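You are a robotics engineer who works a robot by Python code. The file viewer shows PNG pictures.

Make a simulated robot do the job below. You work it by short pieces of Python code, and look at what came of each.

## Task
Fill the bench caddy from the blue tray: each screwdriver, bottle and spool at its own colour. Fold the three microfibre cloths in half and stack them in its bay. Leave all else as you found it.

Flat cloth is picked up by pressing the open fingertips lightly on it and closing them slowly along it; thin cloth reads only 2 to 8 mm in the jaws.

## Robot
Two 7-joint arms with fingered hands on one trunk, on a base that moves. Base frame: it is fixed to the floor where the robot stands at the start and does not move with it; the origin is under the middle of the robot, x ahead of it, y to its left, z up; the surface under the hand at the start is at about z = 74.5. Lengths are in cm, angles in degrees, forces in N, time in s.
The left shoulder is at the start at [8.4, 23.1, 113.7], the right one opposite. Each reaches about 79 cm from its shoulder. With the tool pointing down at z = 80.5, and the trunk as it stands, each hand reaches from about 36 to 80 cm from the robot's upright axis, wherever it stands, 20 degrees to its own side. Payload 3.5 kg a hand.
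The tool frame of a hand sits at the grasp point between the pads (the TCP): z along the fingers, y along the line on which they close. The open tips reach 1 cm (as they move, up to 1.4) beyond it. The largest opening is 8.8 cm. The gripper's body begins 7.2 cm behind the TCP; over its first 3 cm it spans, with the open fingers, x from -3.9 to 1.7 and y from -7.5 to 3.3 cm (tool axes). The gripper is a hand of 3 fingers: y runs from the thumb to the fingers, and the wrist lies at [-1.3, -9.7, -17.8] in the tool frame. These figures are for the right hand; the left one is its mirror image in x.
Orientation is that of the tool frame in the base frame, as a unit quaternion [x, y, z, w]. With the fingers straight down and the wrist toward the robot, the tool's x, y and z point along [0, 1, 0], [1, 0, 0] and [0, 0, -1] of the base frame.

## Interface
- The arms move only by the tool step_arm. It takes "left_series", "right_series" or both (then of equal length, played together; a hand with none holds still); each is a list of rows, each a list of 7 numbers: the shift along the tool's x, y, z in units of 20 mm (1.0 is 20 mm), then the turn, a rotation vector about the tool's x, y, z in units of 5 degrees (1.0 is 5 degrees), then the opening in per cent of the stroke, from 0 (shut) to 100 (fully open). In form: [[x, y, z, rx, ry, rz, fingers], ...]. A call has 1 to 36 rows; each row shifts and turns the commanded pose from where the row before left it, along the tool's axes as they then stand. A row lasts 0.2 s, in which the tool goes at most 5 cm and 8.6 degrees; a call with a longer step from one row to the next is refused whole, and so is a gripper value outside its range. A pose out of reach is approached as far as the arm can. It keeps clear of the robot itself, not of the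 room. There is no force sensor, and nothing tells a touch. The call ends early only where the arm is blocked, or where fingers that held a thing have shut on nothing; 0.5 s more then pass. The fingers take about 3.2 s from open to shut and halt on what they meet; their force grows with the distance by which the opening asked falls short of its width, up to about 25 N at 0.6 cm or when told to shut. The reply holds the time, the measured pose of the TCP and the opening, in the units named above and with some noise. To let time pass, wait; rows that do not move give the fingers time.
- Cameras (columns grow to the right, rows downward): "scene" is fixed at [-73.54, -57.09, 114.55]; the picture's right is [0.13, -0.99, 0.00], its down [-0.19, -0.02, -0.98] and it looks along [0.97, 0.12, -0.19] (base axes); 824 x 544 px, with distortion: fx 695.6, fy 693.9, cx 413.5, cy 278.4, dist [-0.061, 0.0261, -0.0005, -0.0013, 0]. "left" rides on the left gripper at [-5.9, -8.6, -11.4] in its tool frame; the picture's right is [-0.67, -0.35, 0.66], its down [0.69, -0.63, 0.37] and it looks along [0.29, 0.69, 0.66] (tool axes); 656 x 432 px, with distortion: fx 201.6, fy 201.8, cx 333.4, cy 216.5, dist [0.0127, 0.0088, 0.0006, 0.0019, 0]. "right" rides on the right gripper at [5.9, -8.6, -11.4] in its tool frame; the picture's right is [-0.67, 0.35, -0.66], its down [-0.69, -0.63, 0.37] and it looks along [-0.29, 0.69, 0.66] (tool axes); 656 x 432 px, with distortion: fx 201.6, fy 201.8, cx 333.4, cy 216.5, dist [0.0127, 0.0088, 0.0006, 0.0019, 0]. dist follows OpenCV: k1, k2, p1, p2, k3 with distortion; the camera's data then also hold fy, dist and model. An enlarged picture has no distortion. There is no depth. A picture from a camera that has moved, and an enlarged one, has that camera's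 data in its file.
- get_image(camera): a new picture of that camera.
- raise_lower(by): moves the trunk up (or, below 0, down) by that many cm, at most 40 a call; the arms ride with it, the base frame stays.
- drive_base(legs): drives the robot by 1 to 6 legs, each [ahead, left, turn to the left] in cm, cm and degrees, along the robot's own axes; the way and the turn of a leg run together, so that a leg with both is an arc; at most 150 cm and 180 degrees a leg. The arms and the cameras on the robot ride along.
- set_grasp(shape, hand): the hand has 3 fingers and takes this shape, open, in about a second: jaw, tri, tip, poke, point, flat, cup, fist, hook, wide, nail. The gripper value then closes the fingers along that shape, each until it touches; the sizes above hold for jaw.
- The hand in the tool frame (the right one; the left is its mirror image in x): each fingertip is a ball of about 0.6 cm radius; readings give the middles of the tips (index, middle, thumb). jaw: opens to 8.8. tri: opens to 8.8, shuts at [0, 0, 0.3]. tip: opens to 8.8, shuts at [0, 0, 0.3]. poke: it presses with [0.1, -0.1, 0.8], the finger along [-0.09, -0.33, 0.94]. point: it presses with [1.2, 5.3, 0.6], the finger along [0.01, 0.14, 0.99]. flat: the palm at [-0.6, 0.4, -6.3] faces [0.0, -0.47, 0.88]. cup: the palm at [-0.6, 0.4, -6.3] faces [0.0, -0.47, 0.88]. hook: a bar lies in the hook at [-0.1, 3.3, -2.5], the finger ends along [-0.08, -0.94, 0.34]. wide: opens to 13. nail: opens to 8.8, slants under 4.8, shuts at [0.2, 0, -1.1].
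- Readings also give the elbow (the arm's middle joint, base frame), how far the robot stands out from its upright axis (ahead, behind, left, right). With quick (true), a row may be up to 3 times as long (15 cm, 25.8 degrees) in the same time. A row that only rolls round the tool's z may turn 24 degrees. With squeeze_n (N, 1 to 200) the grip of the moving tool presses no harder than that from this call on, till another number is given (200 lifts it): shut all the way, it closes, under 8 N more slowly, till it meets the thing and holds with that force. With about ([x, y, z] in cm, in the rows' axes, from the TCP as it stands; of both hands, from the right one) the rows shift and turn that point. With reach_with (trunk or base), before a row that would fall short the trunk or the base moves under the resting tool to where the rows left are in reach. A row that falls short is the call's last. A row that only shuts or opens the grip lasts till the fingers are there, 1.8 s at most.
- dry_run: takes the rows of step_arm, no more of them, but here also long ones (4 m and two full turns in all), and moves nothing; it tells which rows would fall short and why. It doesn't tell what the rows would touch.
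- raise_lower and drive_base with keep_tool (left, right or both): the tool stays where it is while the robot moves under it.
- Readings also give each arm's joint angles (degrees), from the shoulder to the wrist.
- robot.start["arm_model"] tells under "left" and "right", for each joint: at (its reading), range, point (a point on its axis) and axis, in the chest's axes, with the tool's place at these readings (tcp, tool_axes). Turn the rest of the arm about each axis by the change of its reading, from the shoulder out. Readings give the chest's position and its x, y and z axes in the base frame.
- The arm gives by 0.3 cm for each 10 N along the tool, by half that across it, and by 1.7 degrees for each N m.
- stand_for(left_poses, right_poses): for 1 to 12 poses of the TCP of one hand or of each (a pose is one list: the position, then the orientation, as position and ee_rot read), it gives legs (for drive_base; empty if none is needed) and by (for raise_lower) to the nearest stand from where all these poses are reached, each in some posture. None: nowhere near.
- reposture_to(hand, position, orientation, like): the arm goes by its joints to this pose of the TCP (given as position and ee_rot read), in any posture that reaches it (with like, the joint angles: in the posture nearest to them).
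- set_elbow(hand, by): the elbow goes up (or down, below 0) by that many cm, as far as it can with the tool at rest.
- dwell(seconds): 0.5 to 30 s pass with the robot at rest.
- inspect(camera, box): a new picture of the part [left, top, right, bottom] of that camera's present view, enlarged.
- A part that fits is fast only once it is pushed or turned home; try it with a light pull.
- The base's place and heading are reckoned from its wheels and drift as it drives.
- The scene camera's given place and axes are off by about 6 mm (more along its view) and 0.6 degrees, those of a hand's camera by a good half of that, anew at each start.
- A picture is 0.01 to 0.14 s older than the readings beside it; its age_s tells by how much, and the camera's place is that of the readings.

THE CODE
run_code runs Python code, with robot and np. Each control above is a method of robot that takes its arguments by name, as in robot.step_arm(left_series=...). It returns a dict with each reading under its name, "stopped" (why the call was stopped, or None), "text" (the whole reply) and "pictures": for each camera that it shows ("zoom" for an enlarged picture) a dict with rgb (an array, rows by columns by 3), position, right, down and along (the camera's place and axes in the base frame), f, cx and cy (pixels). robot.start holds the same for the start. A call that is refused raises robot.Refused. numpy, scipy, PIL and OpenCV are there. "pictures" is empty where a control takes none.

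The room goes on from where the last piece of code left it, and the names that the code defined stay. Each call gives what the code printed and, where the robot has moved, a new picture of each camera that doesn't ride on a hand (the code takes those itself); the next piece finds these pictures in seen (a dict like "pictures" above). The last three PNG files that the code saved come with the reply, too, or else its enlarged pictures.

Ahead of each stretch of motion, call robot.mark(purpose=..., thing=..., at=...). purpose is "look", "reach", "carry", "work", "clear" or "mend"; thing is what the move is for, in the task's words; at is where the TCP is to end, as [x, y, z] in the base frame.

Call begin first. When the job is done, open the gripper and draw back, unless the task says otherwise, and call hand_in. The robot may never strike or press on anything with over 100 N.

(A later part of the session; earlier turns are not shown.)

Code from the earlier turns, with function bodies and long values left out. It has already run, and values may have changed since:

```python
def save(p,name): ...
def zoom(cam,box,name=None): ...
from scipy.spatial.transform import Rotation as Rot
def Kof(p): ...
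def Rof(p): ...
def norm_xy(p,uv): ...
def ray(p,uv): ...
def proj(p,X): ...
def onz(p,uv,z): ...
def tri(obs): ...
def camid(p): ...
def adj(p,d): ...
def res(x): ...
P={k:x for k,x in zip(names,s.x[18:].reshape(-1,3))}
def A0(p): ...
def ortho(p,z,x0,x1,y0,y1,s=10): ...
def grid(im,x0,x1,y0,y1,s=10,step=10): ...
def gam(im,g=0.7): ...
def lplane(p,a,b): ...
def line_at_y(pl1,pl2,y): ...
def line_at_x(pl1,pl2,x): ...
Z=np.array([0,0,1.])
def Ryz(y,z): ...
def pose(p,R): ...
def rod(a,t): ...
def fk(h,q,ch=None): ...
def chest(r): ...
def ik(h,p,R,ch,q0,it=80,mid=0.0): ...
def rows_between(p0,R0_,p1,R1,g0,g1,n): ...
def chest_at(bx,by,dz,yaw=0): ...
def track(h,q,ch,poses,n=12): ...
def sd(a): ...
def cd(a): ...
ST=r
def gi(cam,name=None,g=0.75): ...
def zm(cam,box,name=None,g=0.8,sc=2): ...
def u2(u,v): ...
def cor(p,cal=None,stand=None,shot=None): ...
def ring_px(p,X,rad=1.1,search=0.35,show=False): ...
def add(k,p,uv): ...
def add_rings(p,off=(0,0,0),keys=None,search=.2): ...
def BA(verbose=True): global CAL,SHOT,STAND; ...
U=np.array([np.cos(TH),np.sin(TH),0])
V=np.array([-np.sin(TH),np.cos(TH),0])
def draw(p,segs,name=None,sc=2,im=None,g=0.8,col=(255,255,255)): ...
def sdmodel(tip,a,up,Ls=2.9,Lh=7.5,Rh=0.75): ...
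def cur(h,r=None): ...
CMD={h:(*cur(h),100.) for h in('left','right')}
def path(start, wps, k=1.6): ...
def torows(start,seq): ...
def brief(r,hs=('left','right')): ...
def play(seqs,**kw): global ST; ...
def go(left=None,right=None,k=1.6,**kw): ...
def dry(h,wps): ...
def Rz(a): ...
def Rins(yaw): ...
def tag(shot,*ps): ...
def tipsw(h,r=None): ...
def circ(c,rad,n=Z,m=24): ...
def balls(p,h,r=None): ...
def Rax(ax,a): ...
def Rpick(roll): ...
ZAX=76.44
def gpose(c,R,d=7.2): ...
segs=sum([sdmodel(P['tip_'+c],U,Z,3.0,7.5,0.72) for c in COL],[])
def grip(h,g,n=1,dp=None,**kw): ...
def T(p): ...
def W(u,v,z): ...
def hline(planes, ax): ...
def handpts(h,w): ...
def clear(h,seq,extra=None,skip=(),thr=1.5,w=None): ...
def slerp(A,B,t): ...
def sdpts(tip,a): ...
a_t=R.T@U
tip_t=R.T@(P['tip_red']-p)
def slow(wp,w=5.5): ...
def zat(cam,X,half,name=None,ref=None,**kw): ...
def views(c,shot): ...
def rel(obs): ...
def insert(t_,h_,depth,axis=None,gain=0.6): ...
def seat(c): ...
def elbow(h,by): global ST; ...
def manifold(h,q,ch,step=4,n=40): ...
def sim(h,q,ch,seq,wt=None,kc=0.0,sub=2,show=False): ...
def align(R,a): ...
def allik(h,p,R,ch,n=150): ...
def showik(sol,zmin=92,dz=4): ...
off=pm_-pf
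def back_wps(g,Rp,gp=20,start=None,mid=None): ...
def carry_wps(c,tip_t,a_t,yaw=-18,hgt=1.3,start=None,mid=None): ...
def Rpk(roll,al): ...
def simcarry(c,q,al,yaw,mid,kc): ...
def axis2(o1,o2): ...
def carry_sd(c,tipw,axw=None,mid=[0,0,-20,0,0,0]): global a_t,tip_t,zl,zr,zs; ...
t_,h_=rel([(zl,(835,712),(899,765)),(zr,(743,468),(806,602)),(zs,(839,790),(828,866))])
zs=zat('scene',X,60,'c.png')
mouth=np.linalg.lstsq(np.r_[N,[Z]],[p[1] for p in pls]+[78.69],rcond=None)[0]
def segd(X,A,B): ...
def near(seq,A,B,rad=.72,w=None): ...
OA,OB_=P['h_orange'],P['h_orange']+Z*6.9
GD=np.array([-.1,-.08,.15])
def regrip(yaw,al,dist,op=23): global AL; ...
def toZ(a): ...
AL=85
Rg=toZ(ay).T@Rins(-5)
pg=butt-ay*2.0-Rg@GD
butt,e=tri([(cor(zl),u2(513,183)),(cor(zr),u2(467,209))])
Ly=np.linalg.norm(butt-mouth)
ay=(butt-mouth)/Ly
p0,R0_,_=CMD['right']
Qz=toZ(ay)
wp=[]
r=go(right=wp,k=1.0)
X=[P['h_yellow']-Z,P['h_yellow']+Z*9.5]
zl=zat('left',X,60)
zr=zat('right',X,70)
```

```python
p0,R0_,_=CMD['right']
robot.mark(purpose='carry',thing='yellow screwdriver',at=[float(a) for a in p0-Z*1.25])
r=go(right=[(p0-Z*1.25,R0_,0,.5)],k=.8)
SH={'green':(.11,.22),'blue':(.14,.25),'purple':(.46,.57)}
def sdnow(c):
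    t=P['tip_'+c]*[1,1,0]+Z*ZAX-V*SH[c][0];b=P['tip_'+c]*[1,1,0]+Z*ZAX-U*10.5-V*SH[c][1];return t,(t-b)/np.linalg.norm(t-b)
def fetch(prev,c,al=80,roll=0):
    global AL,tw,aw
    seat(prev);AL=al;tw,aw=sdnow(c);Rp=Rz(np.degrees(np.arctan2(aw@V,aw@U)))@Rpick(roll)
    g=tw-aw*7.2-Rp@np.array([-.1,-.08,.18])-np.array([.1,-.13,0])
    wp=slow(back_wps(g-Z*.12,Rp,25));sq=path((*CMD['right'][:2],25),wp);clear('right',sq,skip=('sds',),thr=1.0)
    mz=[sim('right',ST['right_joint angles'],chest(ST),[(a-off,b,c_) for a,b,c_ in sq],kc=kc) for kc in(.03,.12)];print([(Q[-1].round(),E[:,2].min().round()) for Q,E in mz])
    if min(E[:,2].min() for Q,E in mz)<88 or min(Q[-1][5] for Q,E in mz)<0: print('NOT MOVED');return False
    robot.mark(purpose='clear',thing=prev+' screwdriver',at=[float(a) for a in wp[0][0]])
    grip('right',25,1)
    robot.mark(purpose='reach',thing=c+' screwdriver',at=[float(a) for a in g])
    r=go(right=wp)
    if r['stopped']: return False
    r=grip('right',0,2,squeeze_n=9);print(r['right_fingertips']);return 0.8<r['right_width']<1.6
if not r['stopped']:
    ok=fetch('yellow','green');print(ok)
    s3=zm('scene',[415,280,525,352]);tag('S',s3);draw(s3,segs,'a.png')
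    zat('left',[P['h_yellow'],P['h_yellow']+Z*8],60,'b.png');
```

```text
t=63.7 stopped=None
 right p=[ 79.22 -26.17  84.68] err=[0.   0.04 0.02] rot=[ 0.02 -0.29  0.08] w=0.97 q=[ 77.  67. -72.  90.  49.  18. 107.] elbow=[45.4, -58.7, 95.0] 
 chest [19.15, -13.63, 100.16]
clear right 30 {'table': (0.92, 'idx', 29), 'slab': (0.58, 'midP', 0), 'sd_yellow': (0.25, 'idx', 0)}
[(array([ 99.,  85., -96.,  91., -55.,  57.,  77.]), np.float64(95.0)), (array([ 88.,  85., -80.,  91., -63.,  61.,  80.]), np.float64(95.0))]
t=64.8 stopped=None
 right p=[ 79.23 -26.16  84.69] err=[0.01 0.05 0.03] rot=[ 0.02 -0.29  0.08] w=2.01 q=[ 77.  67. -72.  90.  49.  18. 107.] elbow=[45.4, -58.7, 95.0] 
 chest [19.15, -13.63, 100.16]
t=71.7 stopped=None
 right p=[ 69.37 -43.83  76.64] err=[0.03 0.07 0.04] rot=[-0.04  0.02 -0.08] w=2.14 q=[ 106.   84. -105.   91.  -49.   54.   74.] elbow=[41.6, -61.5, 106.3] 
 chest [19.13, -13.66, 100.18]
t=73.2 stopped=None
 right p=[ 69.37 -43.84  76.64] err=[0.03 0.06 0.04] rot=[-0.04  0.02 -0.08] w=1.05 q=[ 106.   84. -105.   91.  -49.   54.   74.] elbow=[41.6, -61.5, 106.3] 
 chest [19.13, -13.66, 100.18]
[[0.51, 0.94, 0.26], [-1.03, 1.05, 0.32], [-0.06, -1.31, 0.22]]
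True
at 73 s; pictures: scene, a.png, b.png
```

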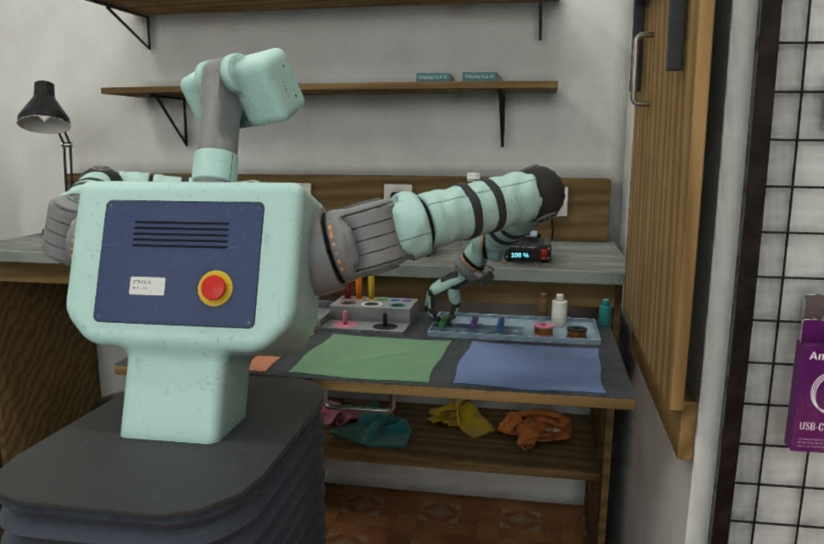

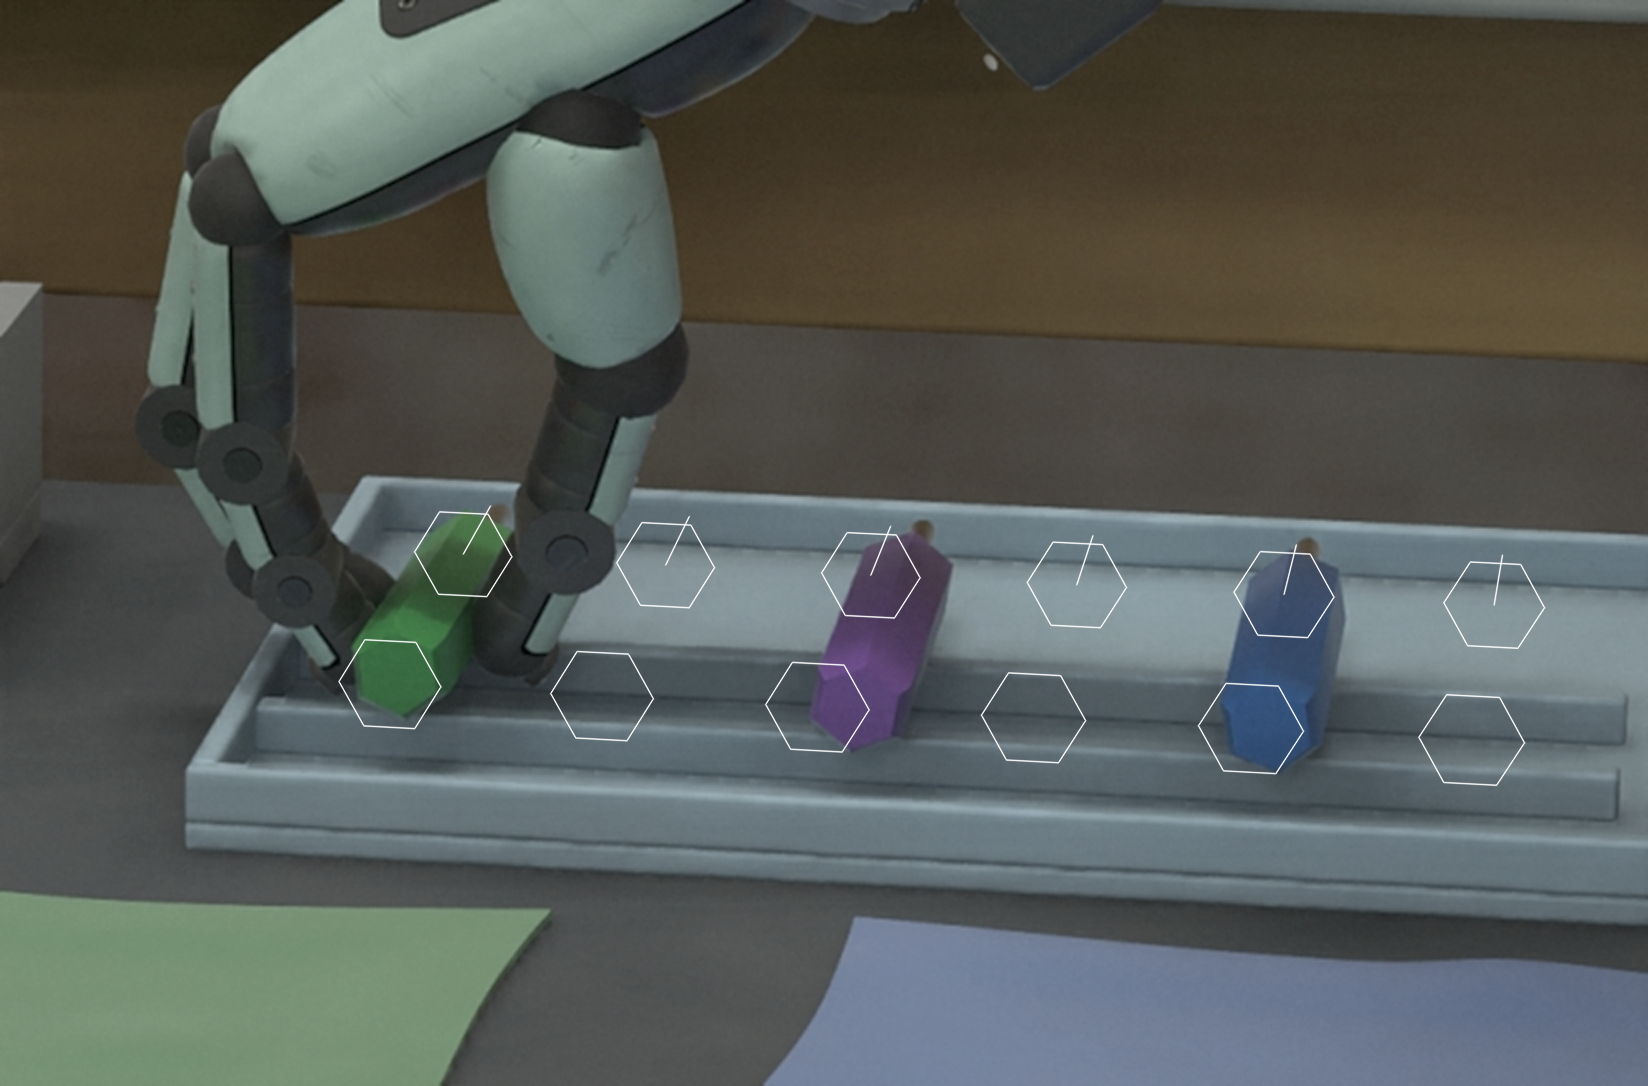

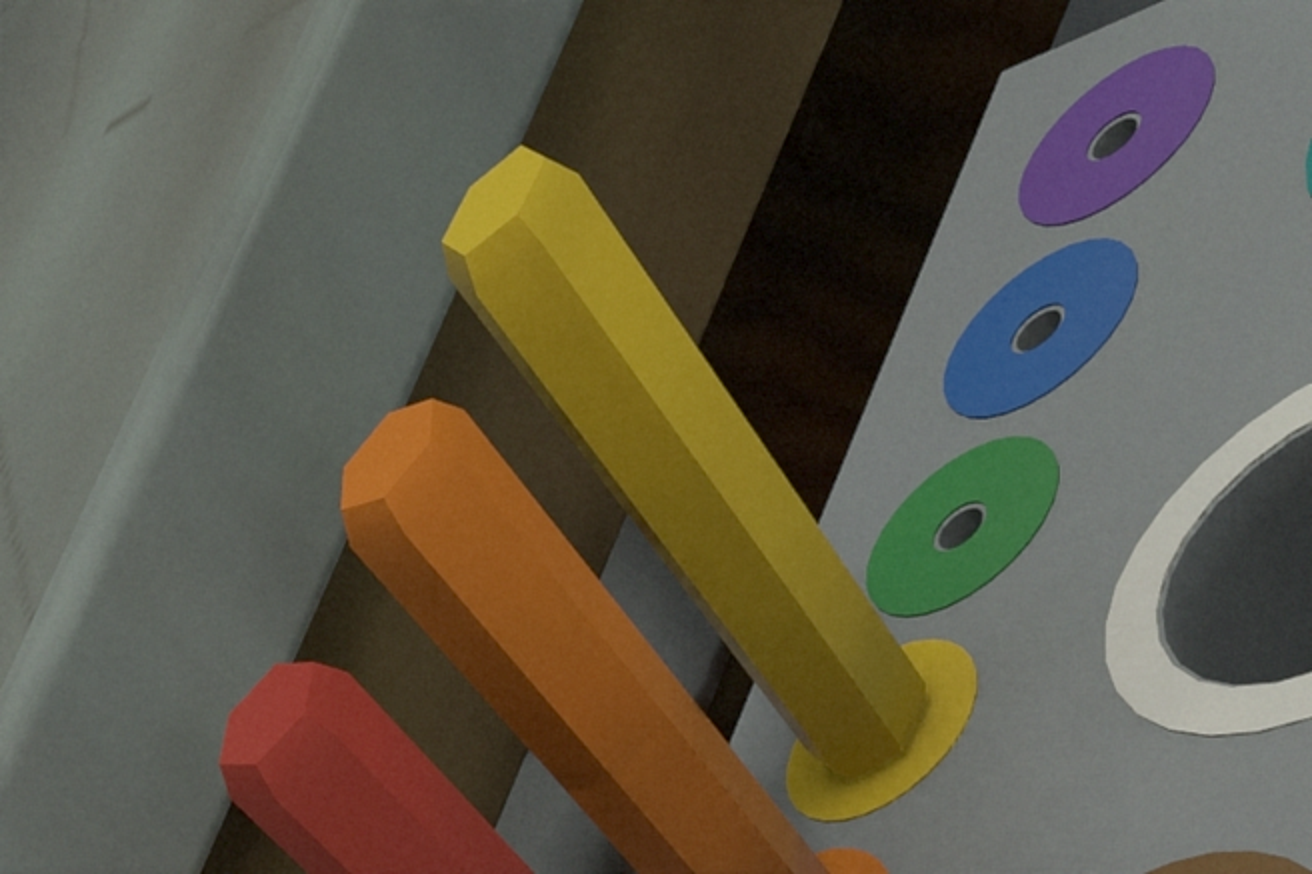

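```python
carry_sd('green',tw,aw)
```

```text
clear right 23 {'slab': (0.79, 'midP', 22), 'block': (1.1, 'obj0', 22)}
elbow min [np.float64(98.19482484205423), np.float64(98.10885593802499)]
t=79.2 stopped=None
 right p=[ 79.42 -29.27  87.43] err=[0.05 0.09 0.05] rot=[0.21 0.02 0.14] w=1.09 q=[ 84.  74. -78.  93.  50.  16. 113.] elbow=[44.3, -60.2, 98.9] 
 chest [19.17, -13.63, 100.14]
[[0.58, 0.88, 0.32], [-0.91, 1.17, 0.29], [0.14, -1.27, 0.15]]
at 79 s; pictures: scene, a.png, b.png, c.png
```

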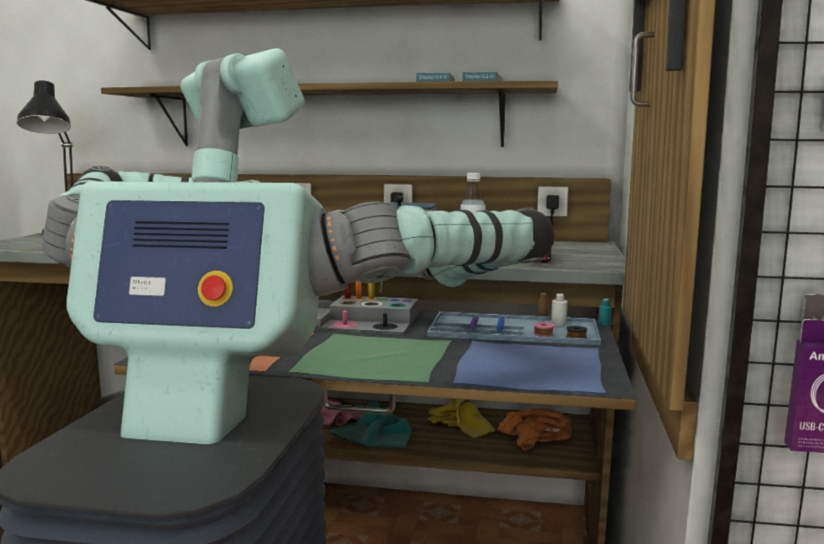

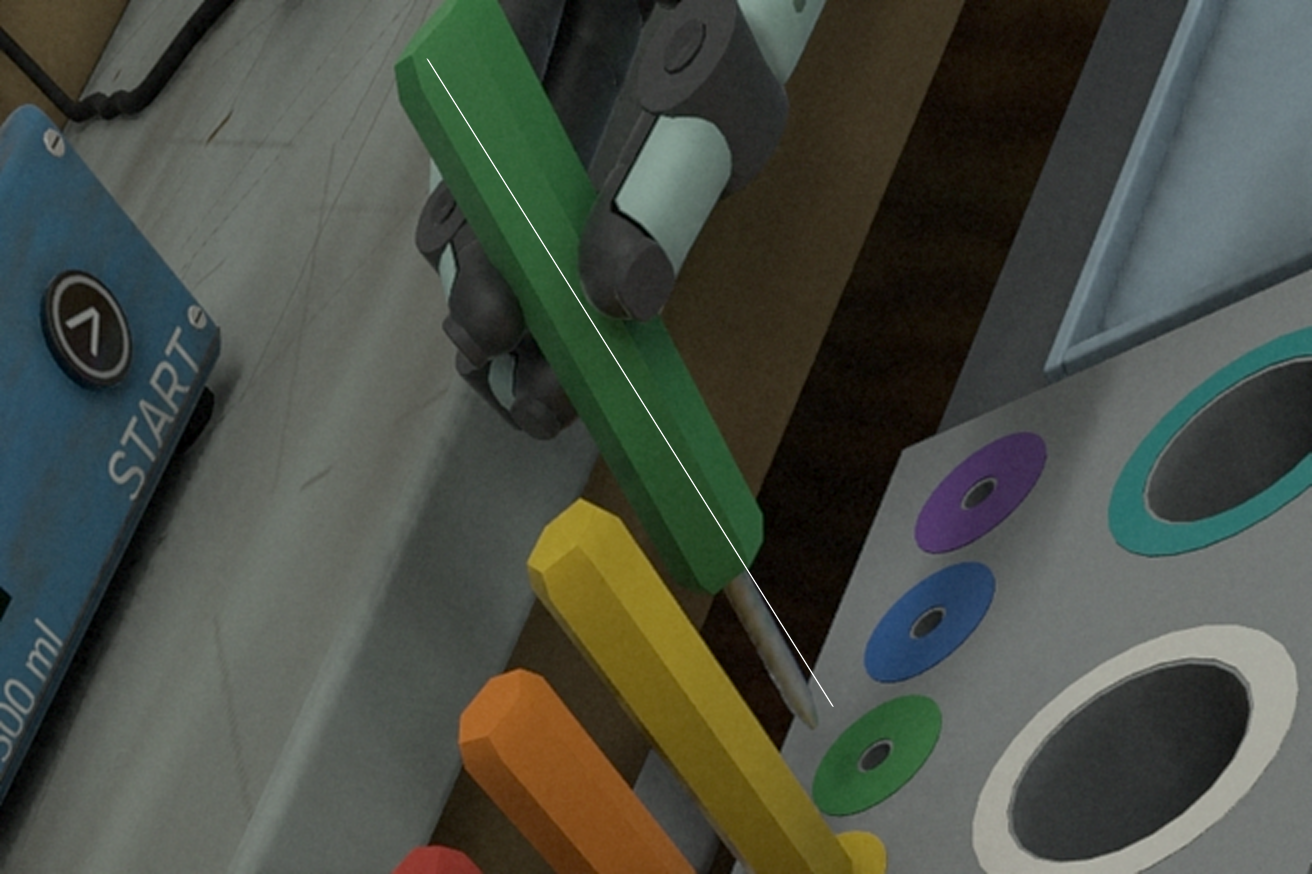

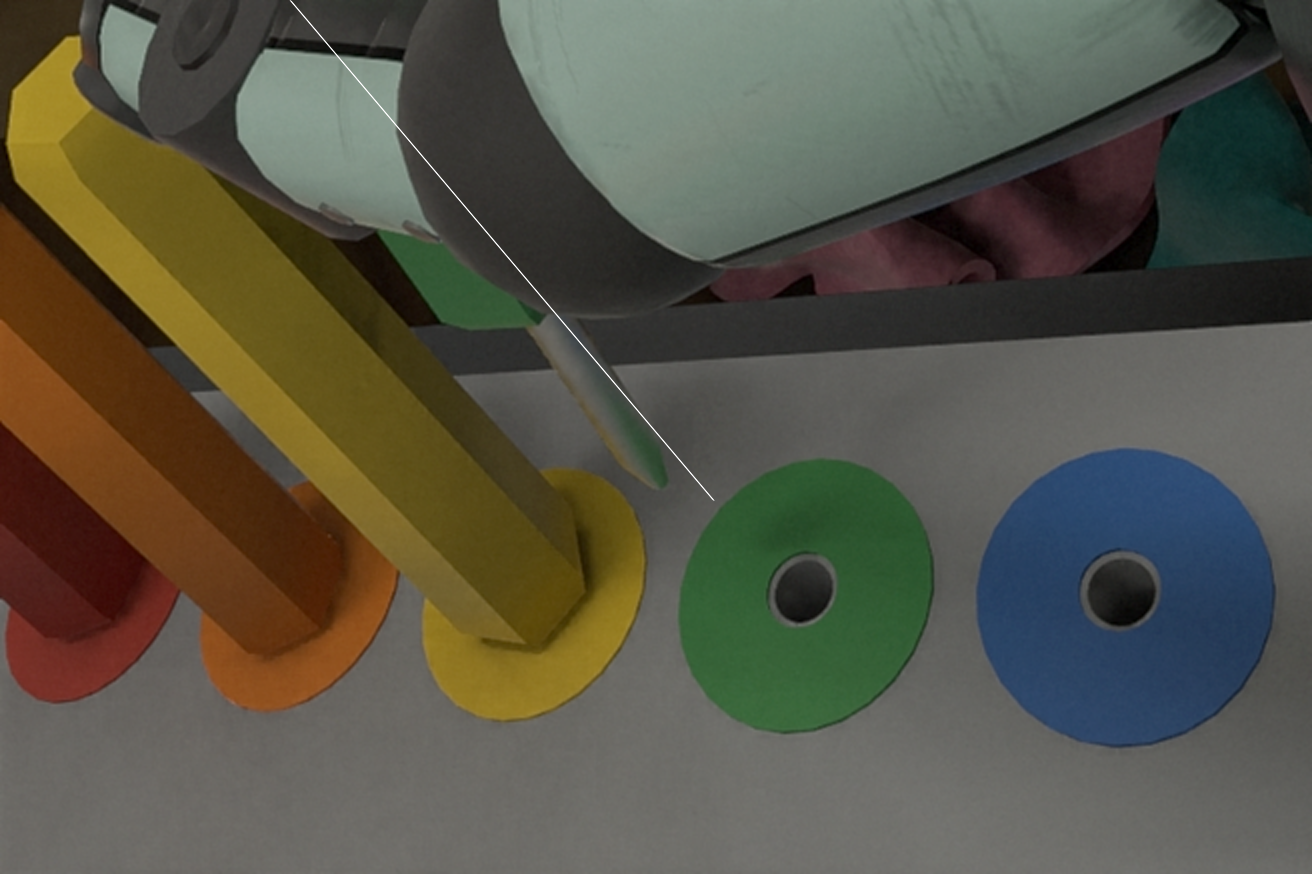

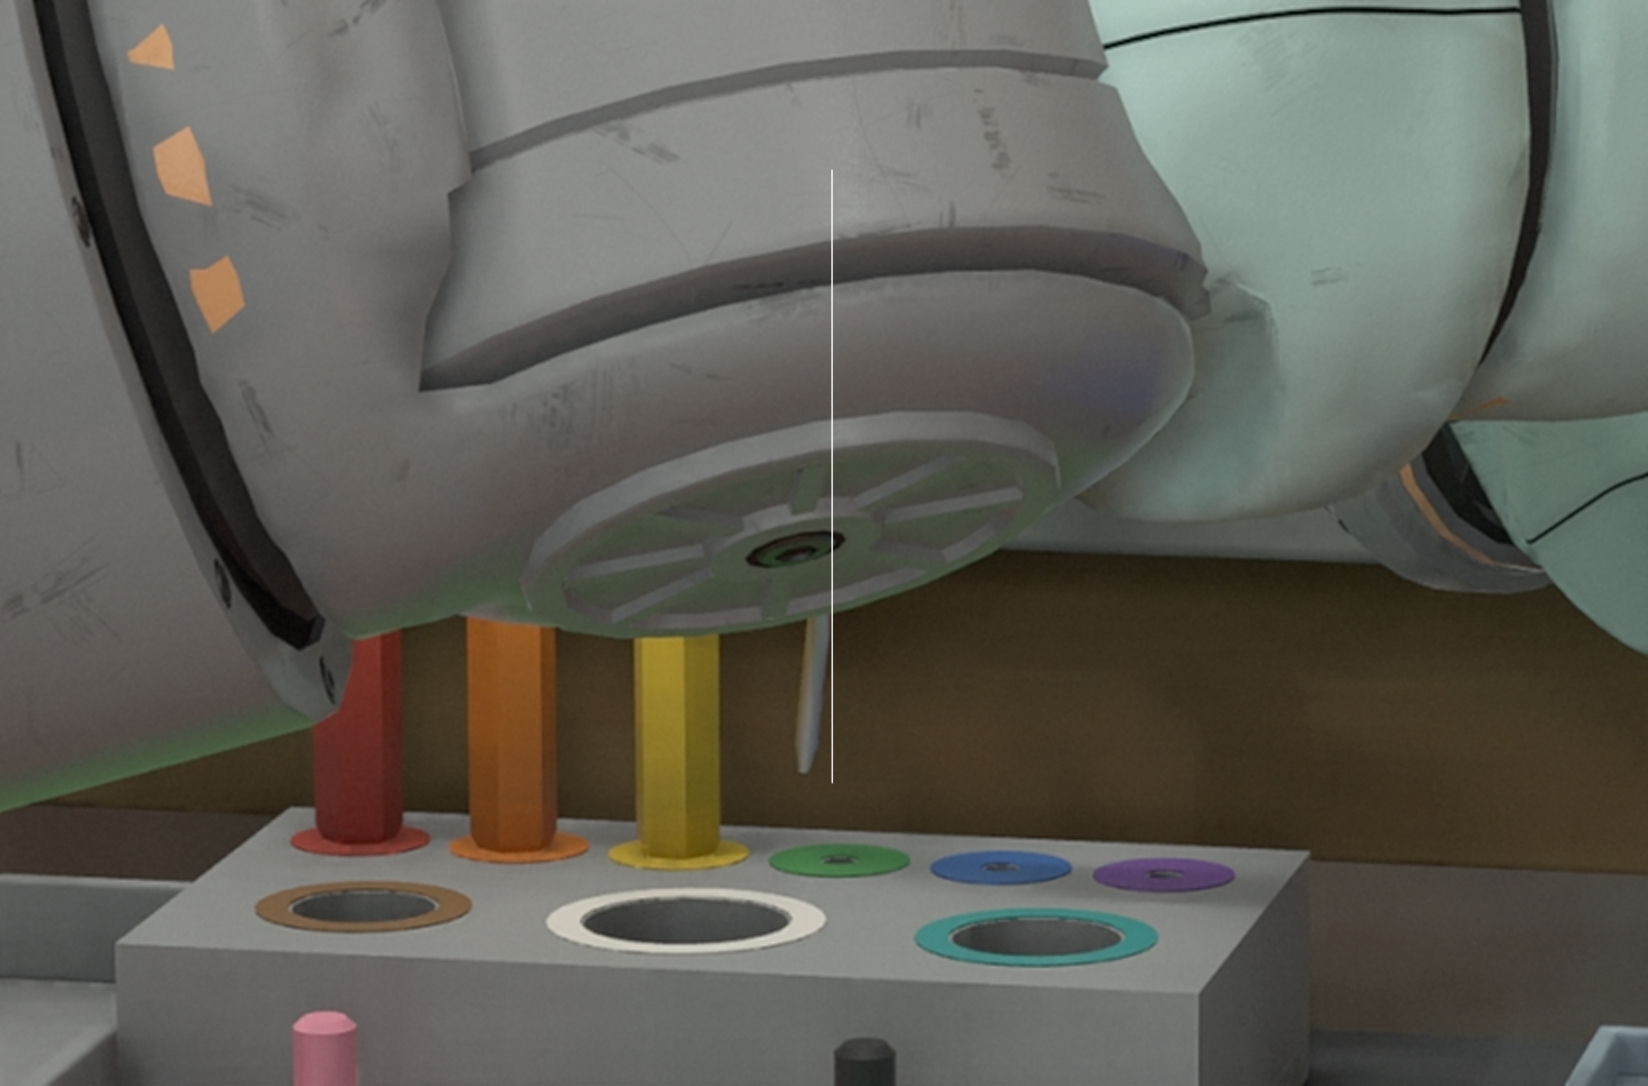

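```python
def axis3(*os):
    N=np.array([lplane(cor(o[0]),u2(*o[1]),u2(*o[2]))[0]*(o[3] if len(o)>3 else 1) for o in os]);a=np.linalg.svd(N)[2][-1];a*=np.sign(a[2]);print('axis',np.degrees(a[:2]),np.degrees(N@a));return a
def hover(t_,h_,axis,hgt=0.45,c=None,shot=''):
    global tip_t,a_t,zl,zr,zs
    p,R,g=CMD['right'];pm,Rm=cur('right');tip_t=Rm.T@(t_-pm);a_t=Rm.T@(-axis)
    Q=toZ(axis);r=go(right=[(h_+Z*hgt+Q@(p-t_),Q@R,g,0.6,2.5)],k=1.0)
    zl,zr,zs=views(c,c+shot)
t_,h_=rel([(zl,(811,724),(876,755)),(zr,(659,484),(803,589)),(zs,(804,772),(839,859))])
ax=axis3((zl,(811,724),(438,28),2),(zr,(659,484),(549,320)),(zs,(804,772),(819,620)))
hover(t_,h_,ax,c='green',shot='2')
```

```text
tip [ 79.3  -28.53  80.18] [0.04 0.04 0.02] hole [ 79.11 -29.17  78.7 ] [0.03 0.03 0.03] d [0.19 0.64 1.48]
axis [-0.07 -6.28] [-0.11 -0.39  0.43]
t=80.3 stopped=None
 right p=[ 79.23 -29.1   86.43] err=[0.05 0.1  0.03] rot=[ 0.02 -0.11  0.18] w=1.09 q=[ 87.  75. -81.  94.  48.  10. 115.] elbow=[44.4, -60.11, 100.0] 
 chest [19.16, -13.64, 100.14]
at 80 s; pictures: scene, a.png, b.png, c.png
```

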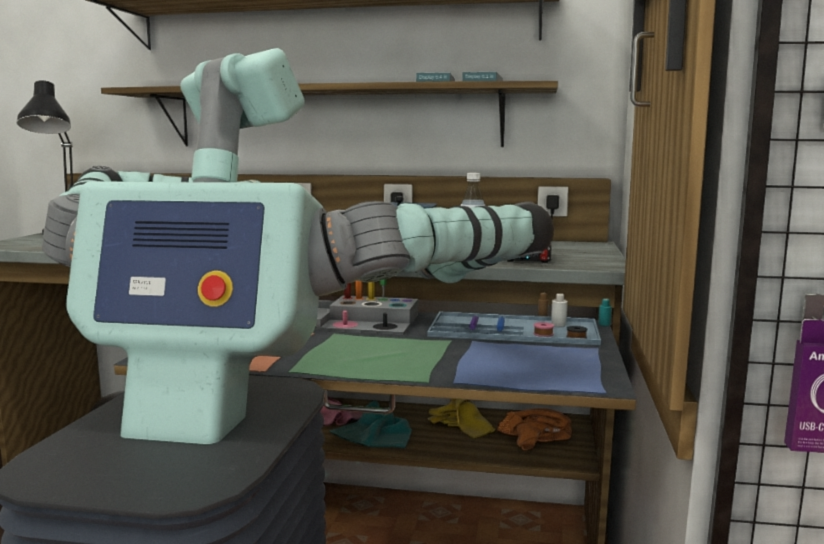

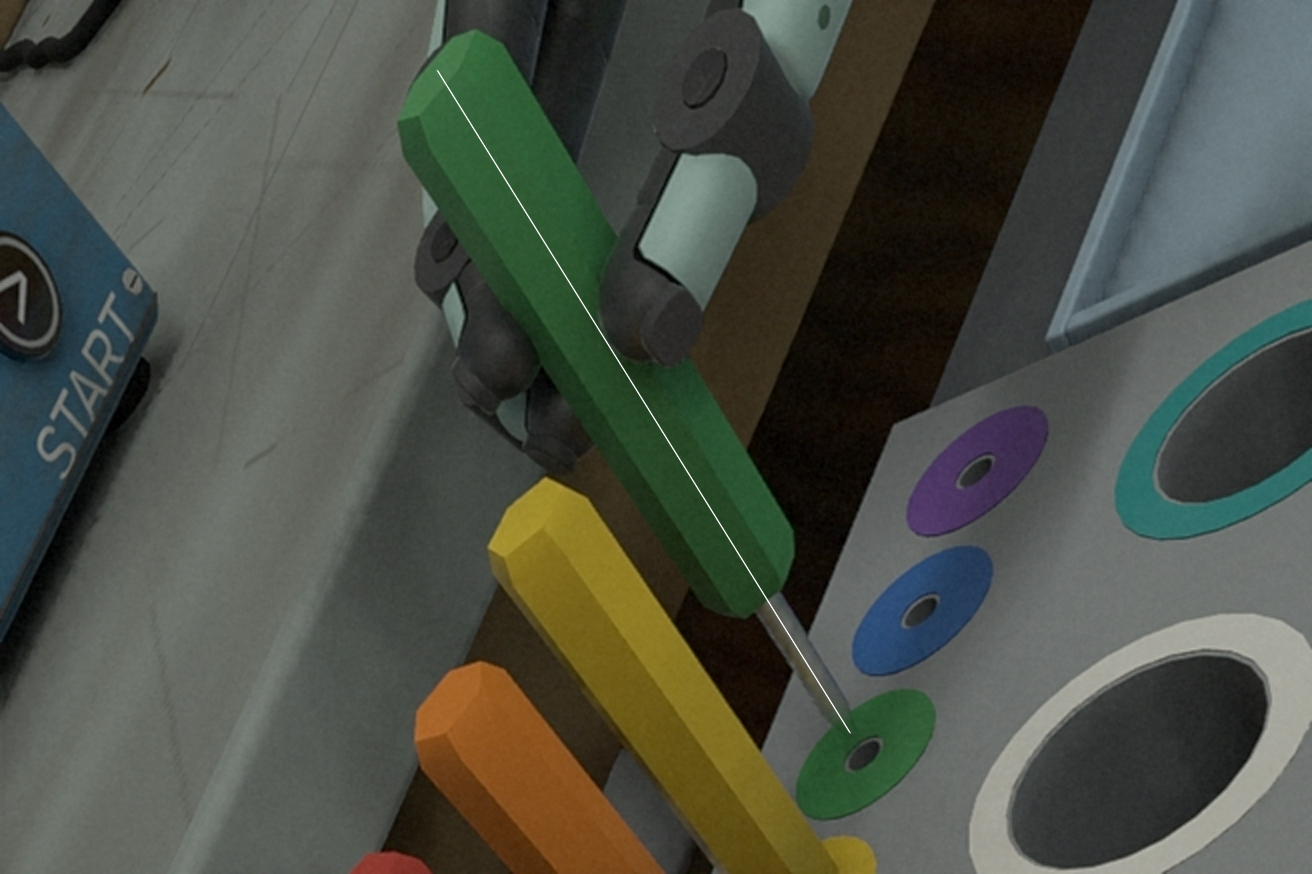

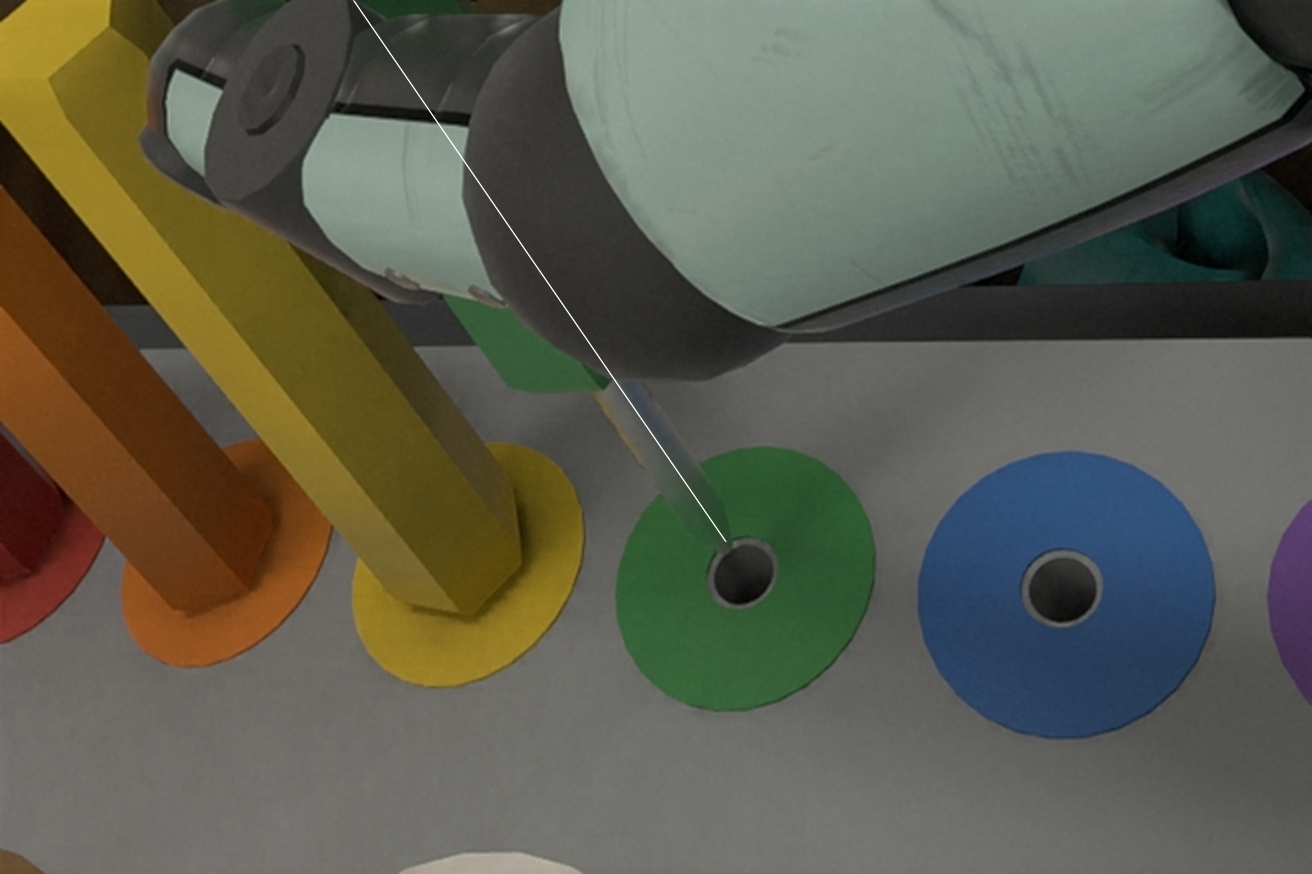

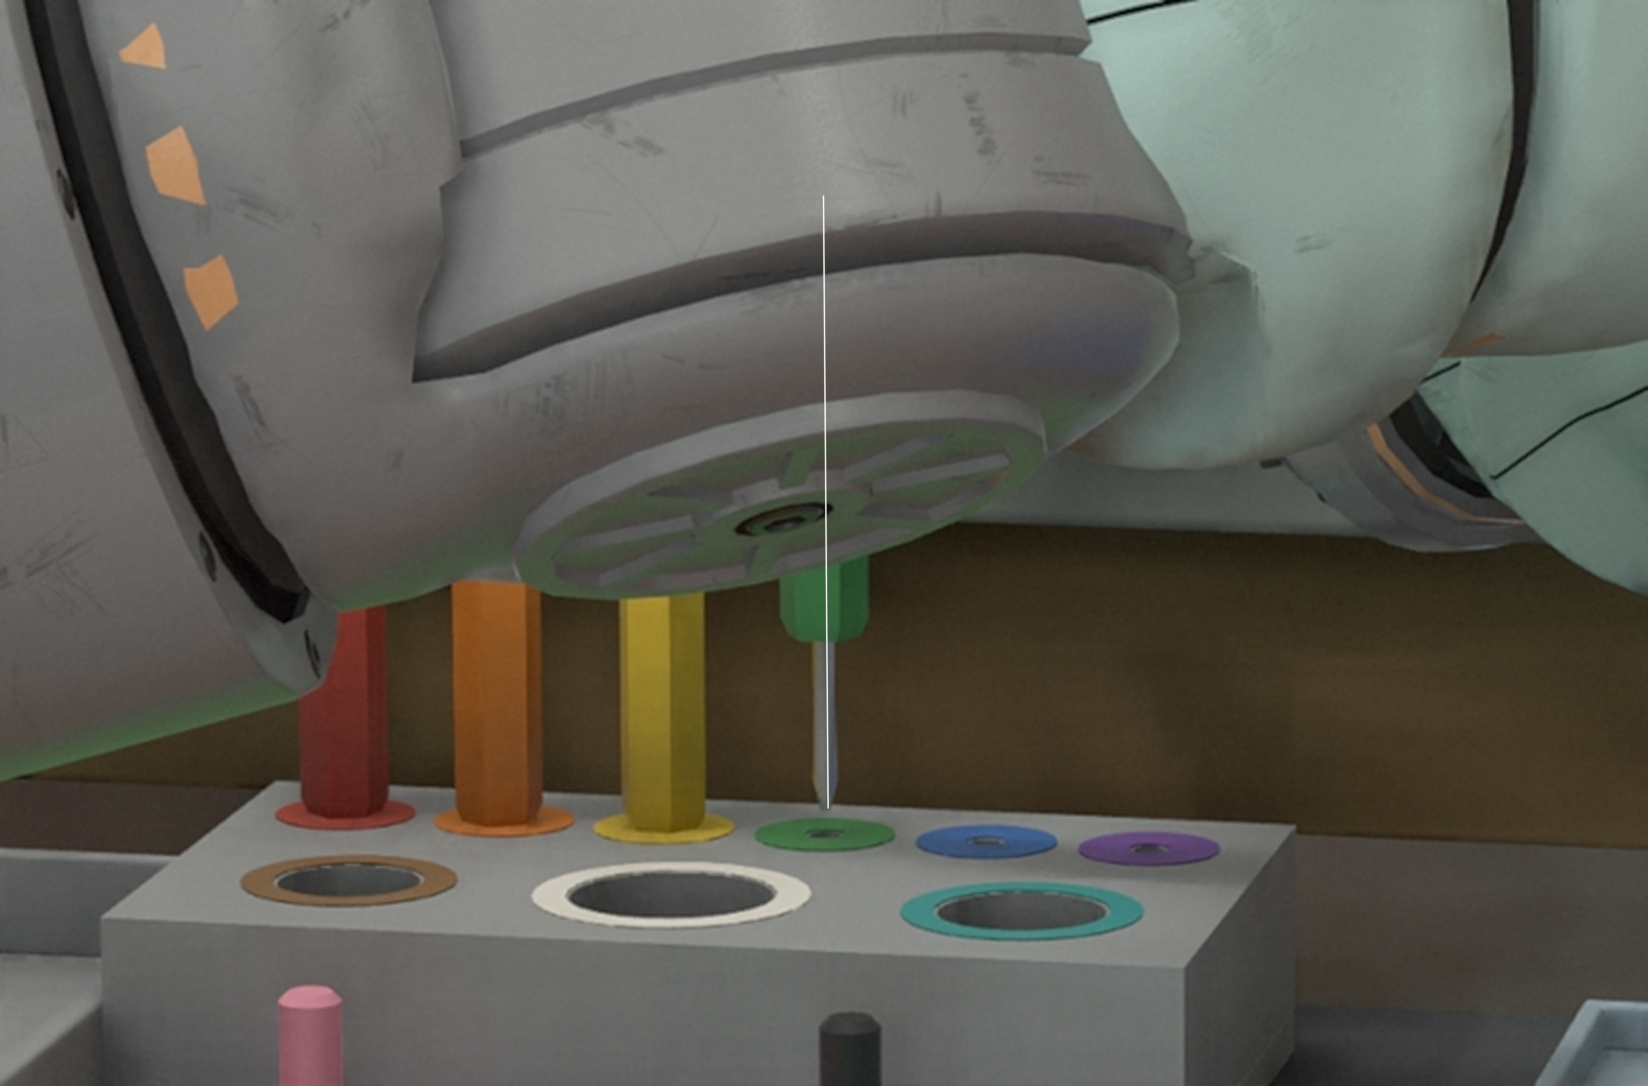

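```python
def push(t_,h_,depth=2.7):
    p,R,g=CMD['right'];p2=p+h_-t_
    return go(right=[(p2+Z*0.15,R,g,0.4),(p2-Z*0.5,R,g,0.5),(p2-Z*depth,R,g,0.7)],k=.8)
def seated(c):
    z=zat('left',[P['h_'+c],P['h_'+c]+Z*8],60);tag('x',z);draw(z,[[P['h_'+c],P['h_'+c]+Z*7.8]],'b.png')
t_,h_=rel([(zl,(846,730),(863,754)),(zr,(724,547),(742,573)),(zs,(825,809),(825,833))])
r=push(t_,h_);seated('green')
```

```text
tip [ 79.1  -29.17  79.15] [0.07 0.04 0.04] hole [ 79.09 -29.15  78.7 ] [0.   0.01 0.01] d [ 0.01 -0.02  0.46]
t=82.1 stopped=None
 right p=[ 79.21 -29.09  83.31] err=[0.04 0.09 0.06] rot=[ 0.15 -0.12  0.19] w=1.09 q=[ 82.  72. -78.  92.  48.  12. 110.] elbow=[44.6, -59.8, 97.6] 
 chest [19.16, -13.64, 100.14]
at 82 s; pictures: scene, b.png
```

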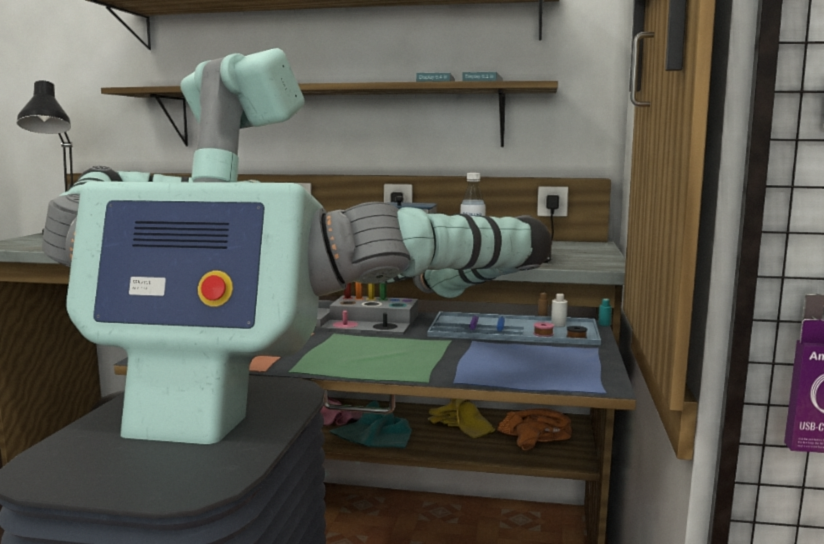

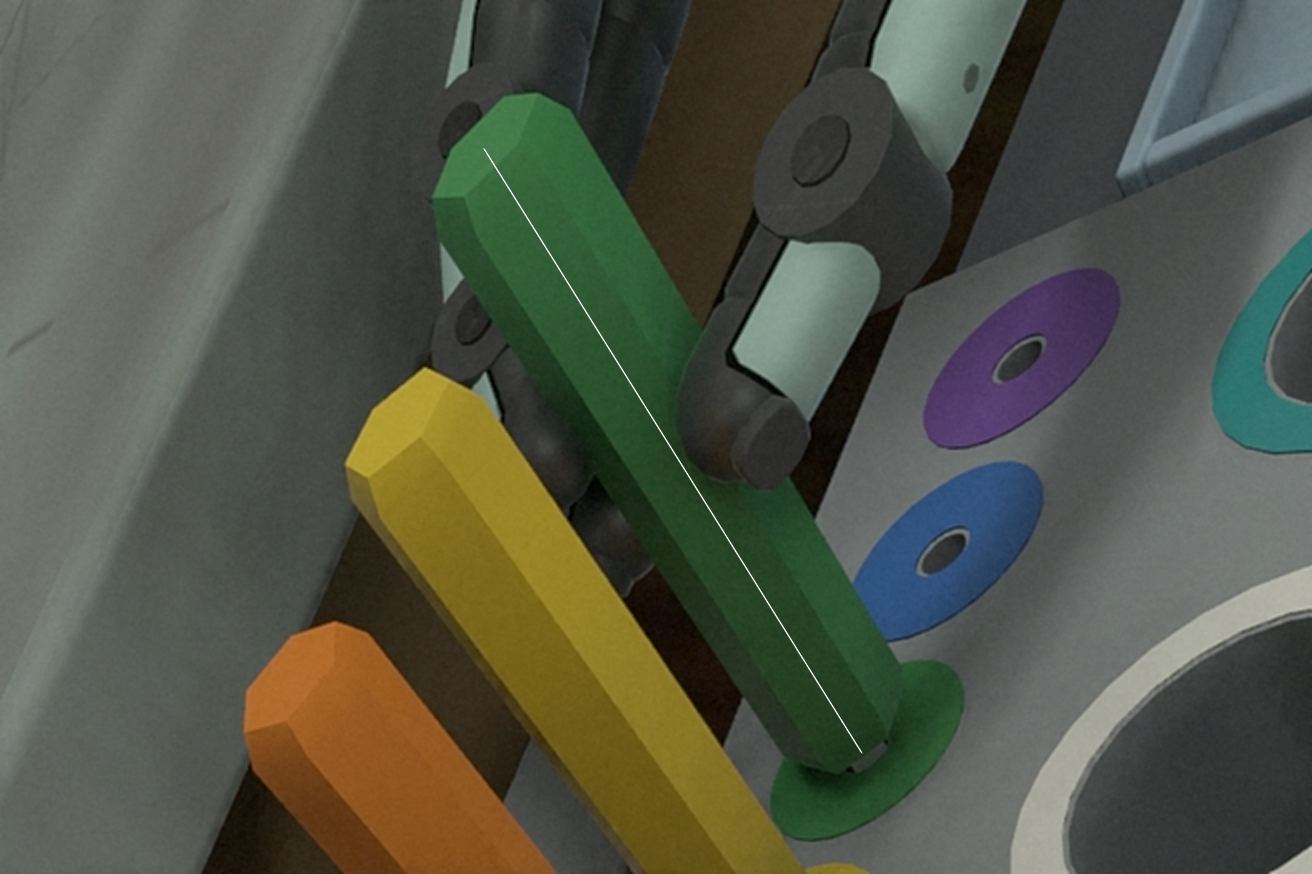

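```python
ok=fetch('green','blue',al=84);print(ok)
if ok: carry_sd('blue',tw,aw)
```

```text
clear right 30 {'table': (0.96, 'idx', 29), 'slab': (0.63, 'midP', 0), 'sd_green': (0.23, 'th', 0)}
[(array([ 94.,  86., -95.,  70., -54.,  80.,  52.]), np.float64(98.0)), (array([ 83.,  86., -77.,  70., -63.,  84.,  55.]), np.float64(98.0))]
t=83.3 stopped=None
 right p=[ 79.2  -29.09  83.3 ] err=[0.03 0.09 0.05] rot=[ 0.14 -0.01  0.17] w=2.01 q=[ 82.  72. -78.  92.  48.  12. 110.] elbow=[44.6, -59.8, 97.6] 
 chest [19.16, -13.64, 100.14]
t=89.5 stopped=None
 right p=[ 68.81 -55.87  76.6 ] err=[ 0.02  0.04 -0.01] rot=[ 0.23  0.03 -0.06] w=2.19 q=[ 102.   86. -107.   70.  -47.   78.   49.] elbow=[40.8, -62.2, 105.3] 
 chest [19.11, -13.68, 100.21]
t=90.9 stopped=None
 right p=[ 68.81 -55.88  76.6 ] err=[ 0.02  0.03 -0.01] rot=[ 0.24  0.03 -0.18] w=0.90 q=[ 102.   86. -107.   70.  -47.   78.   50.] elbow=[40.8, -62.2, 105.3] 
 chest [19.11, -13.68, 100.21]
[[0.54, 0.96, 0.42], [-0.84, 0.96, 0.31], [0.03, -1.31, 0.17]]
True
clear right 23 {'slab': (0.75, 'midP', 22), 'block': (1.1, 'obj0', 22)}
elbow min [np.float64(99.30524949358168), np.float64(97.80452058983361)]
t=96.9 stopped=None
 right p=[ 79.27 -32.07  87.38] err=[ 0.05  0.04 -0.  ] rot=[-0.03 -0.19 -0.17] w=0.88 q=[ 89.  76. -90.  90.  55.  28. 107.] elbow=[44.0, -60.4, 100.7] 
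 chest [19.09, -13.65, 100.3]
[[0.54, 0.96, 0.42], [-0.84, 0.96, 0.31], [0.03, -1.31, 0.17]]
at 97 s; pictures: scene, a.png, b.png, c.png
```

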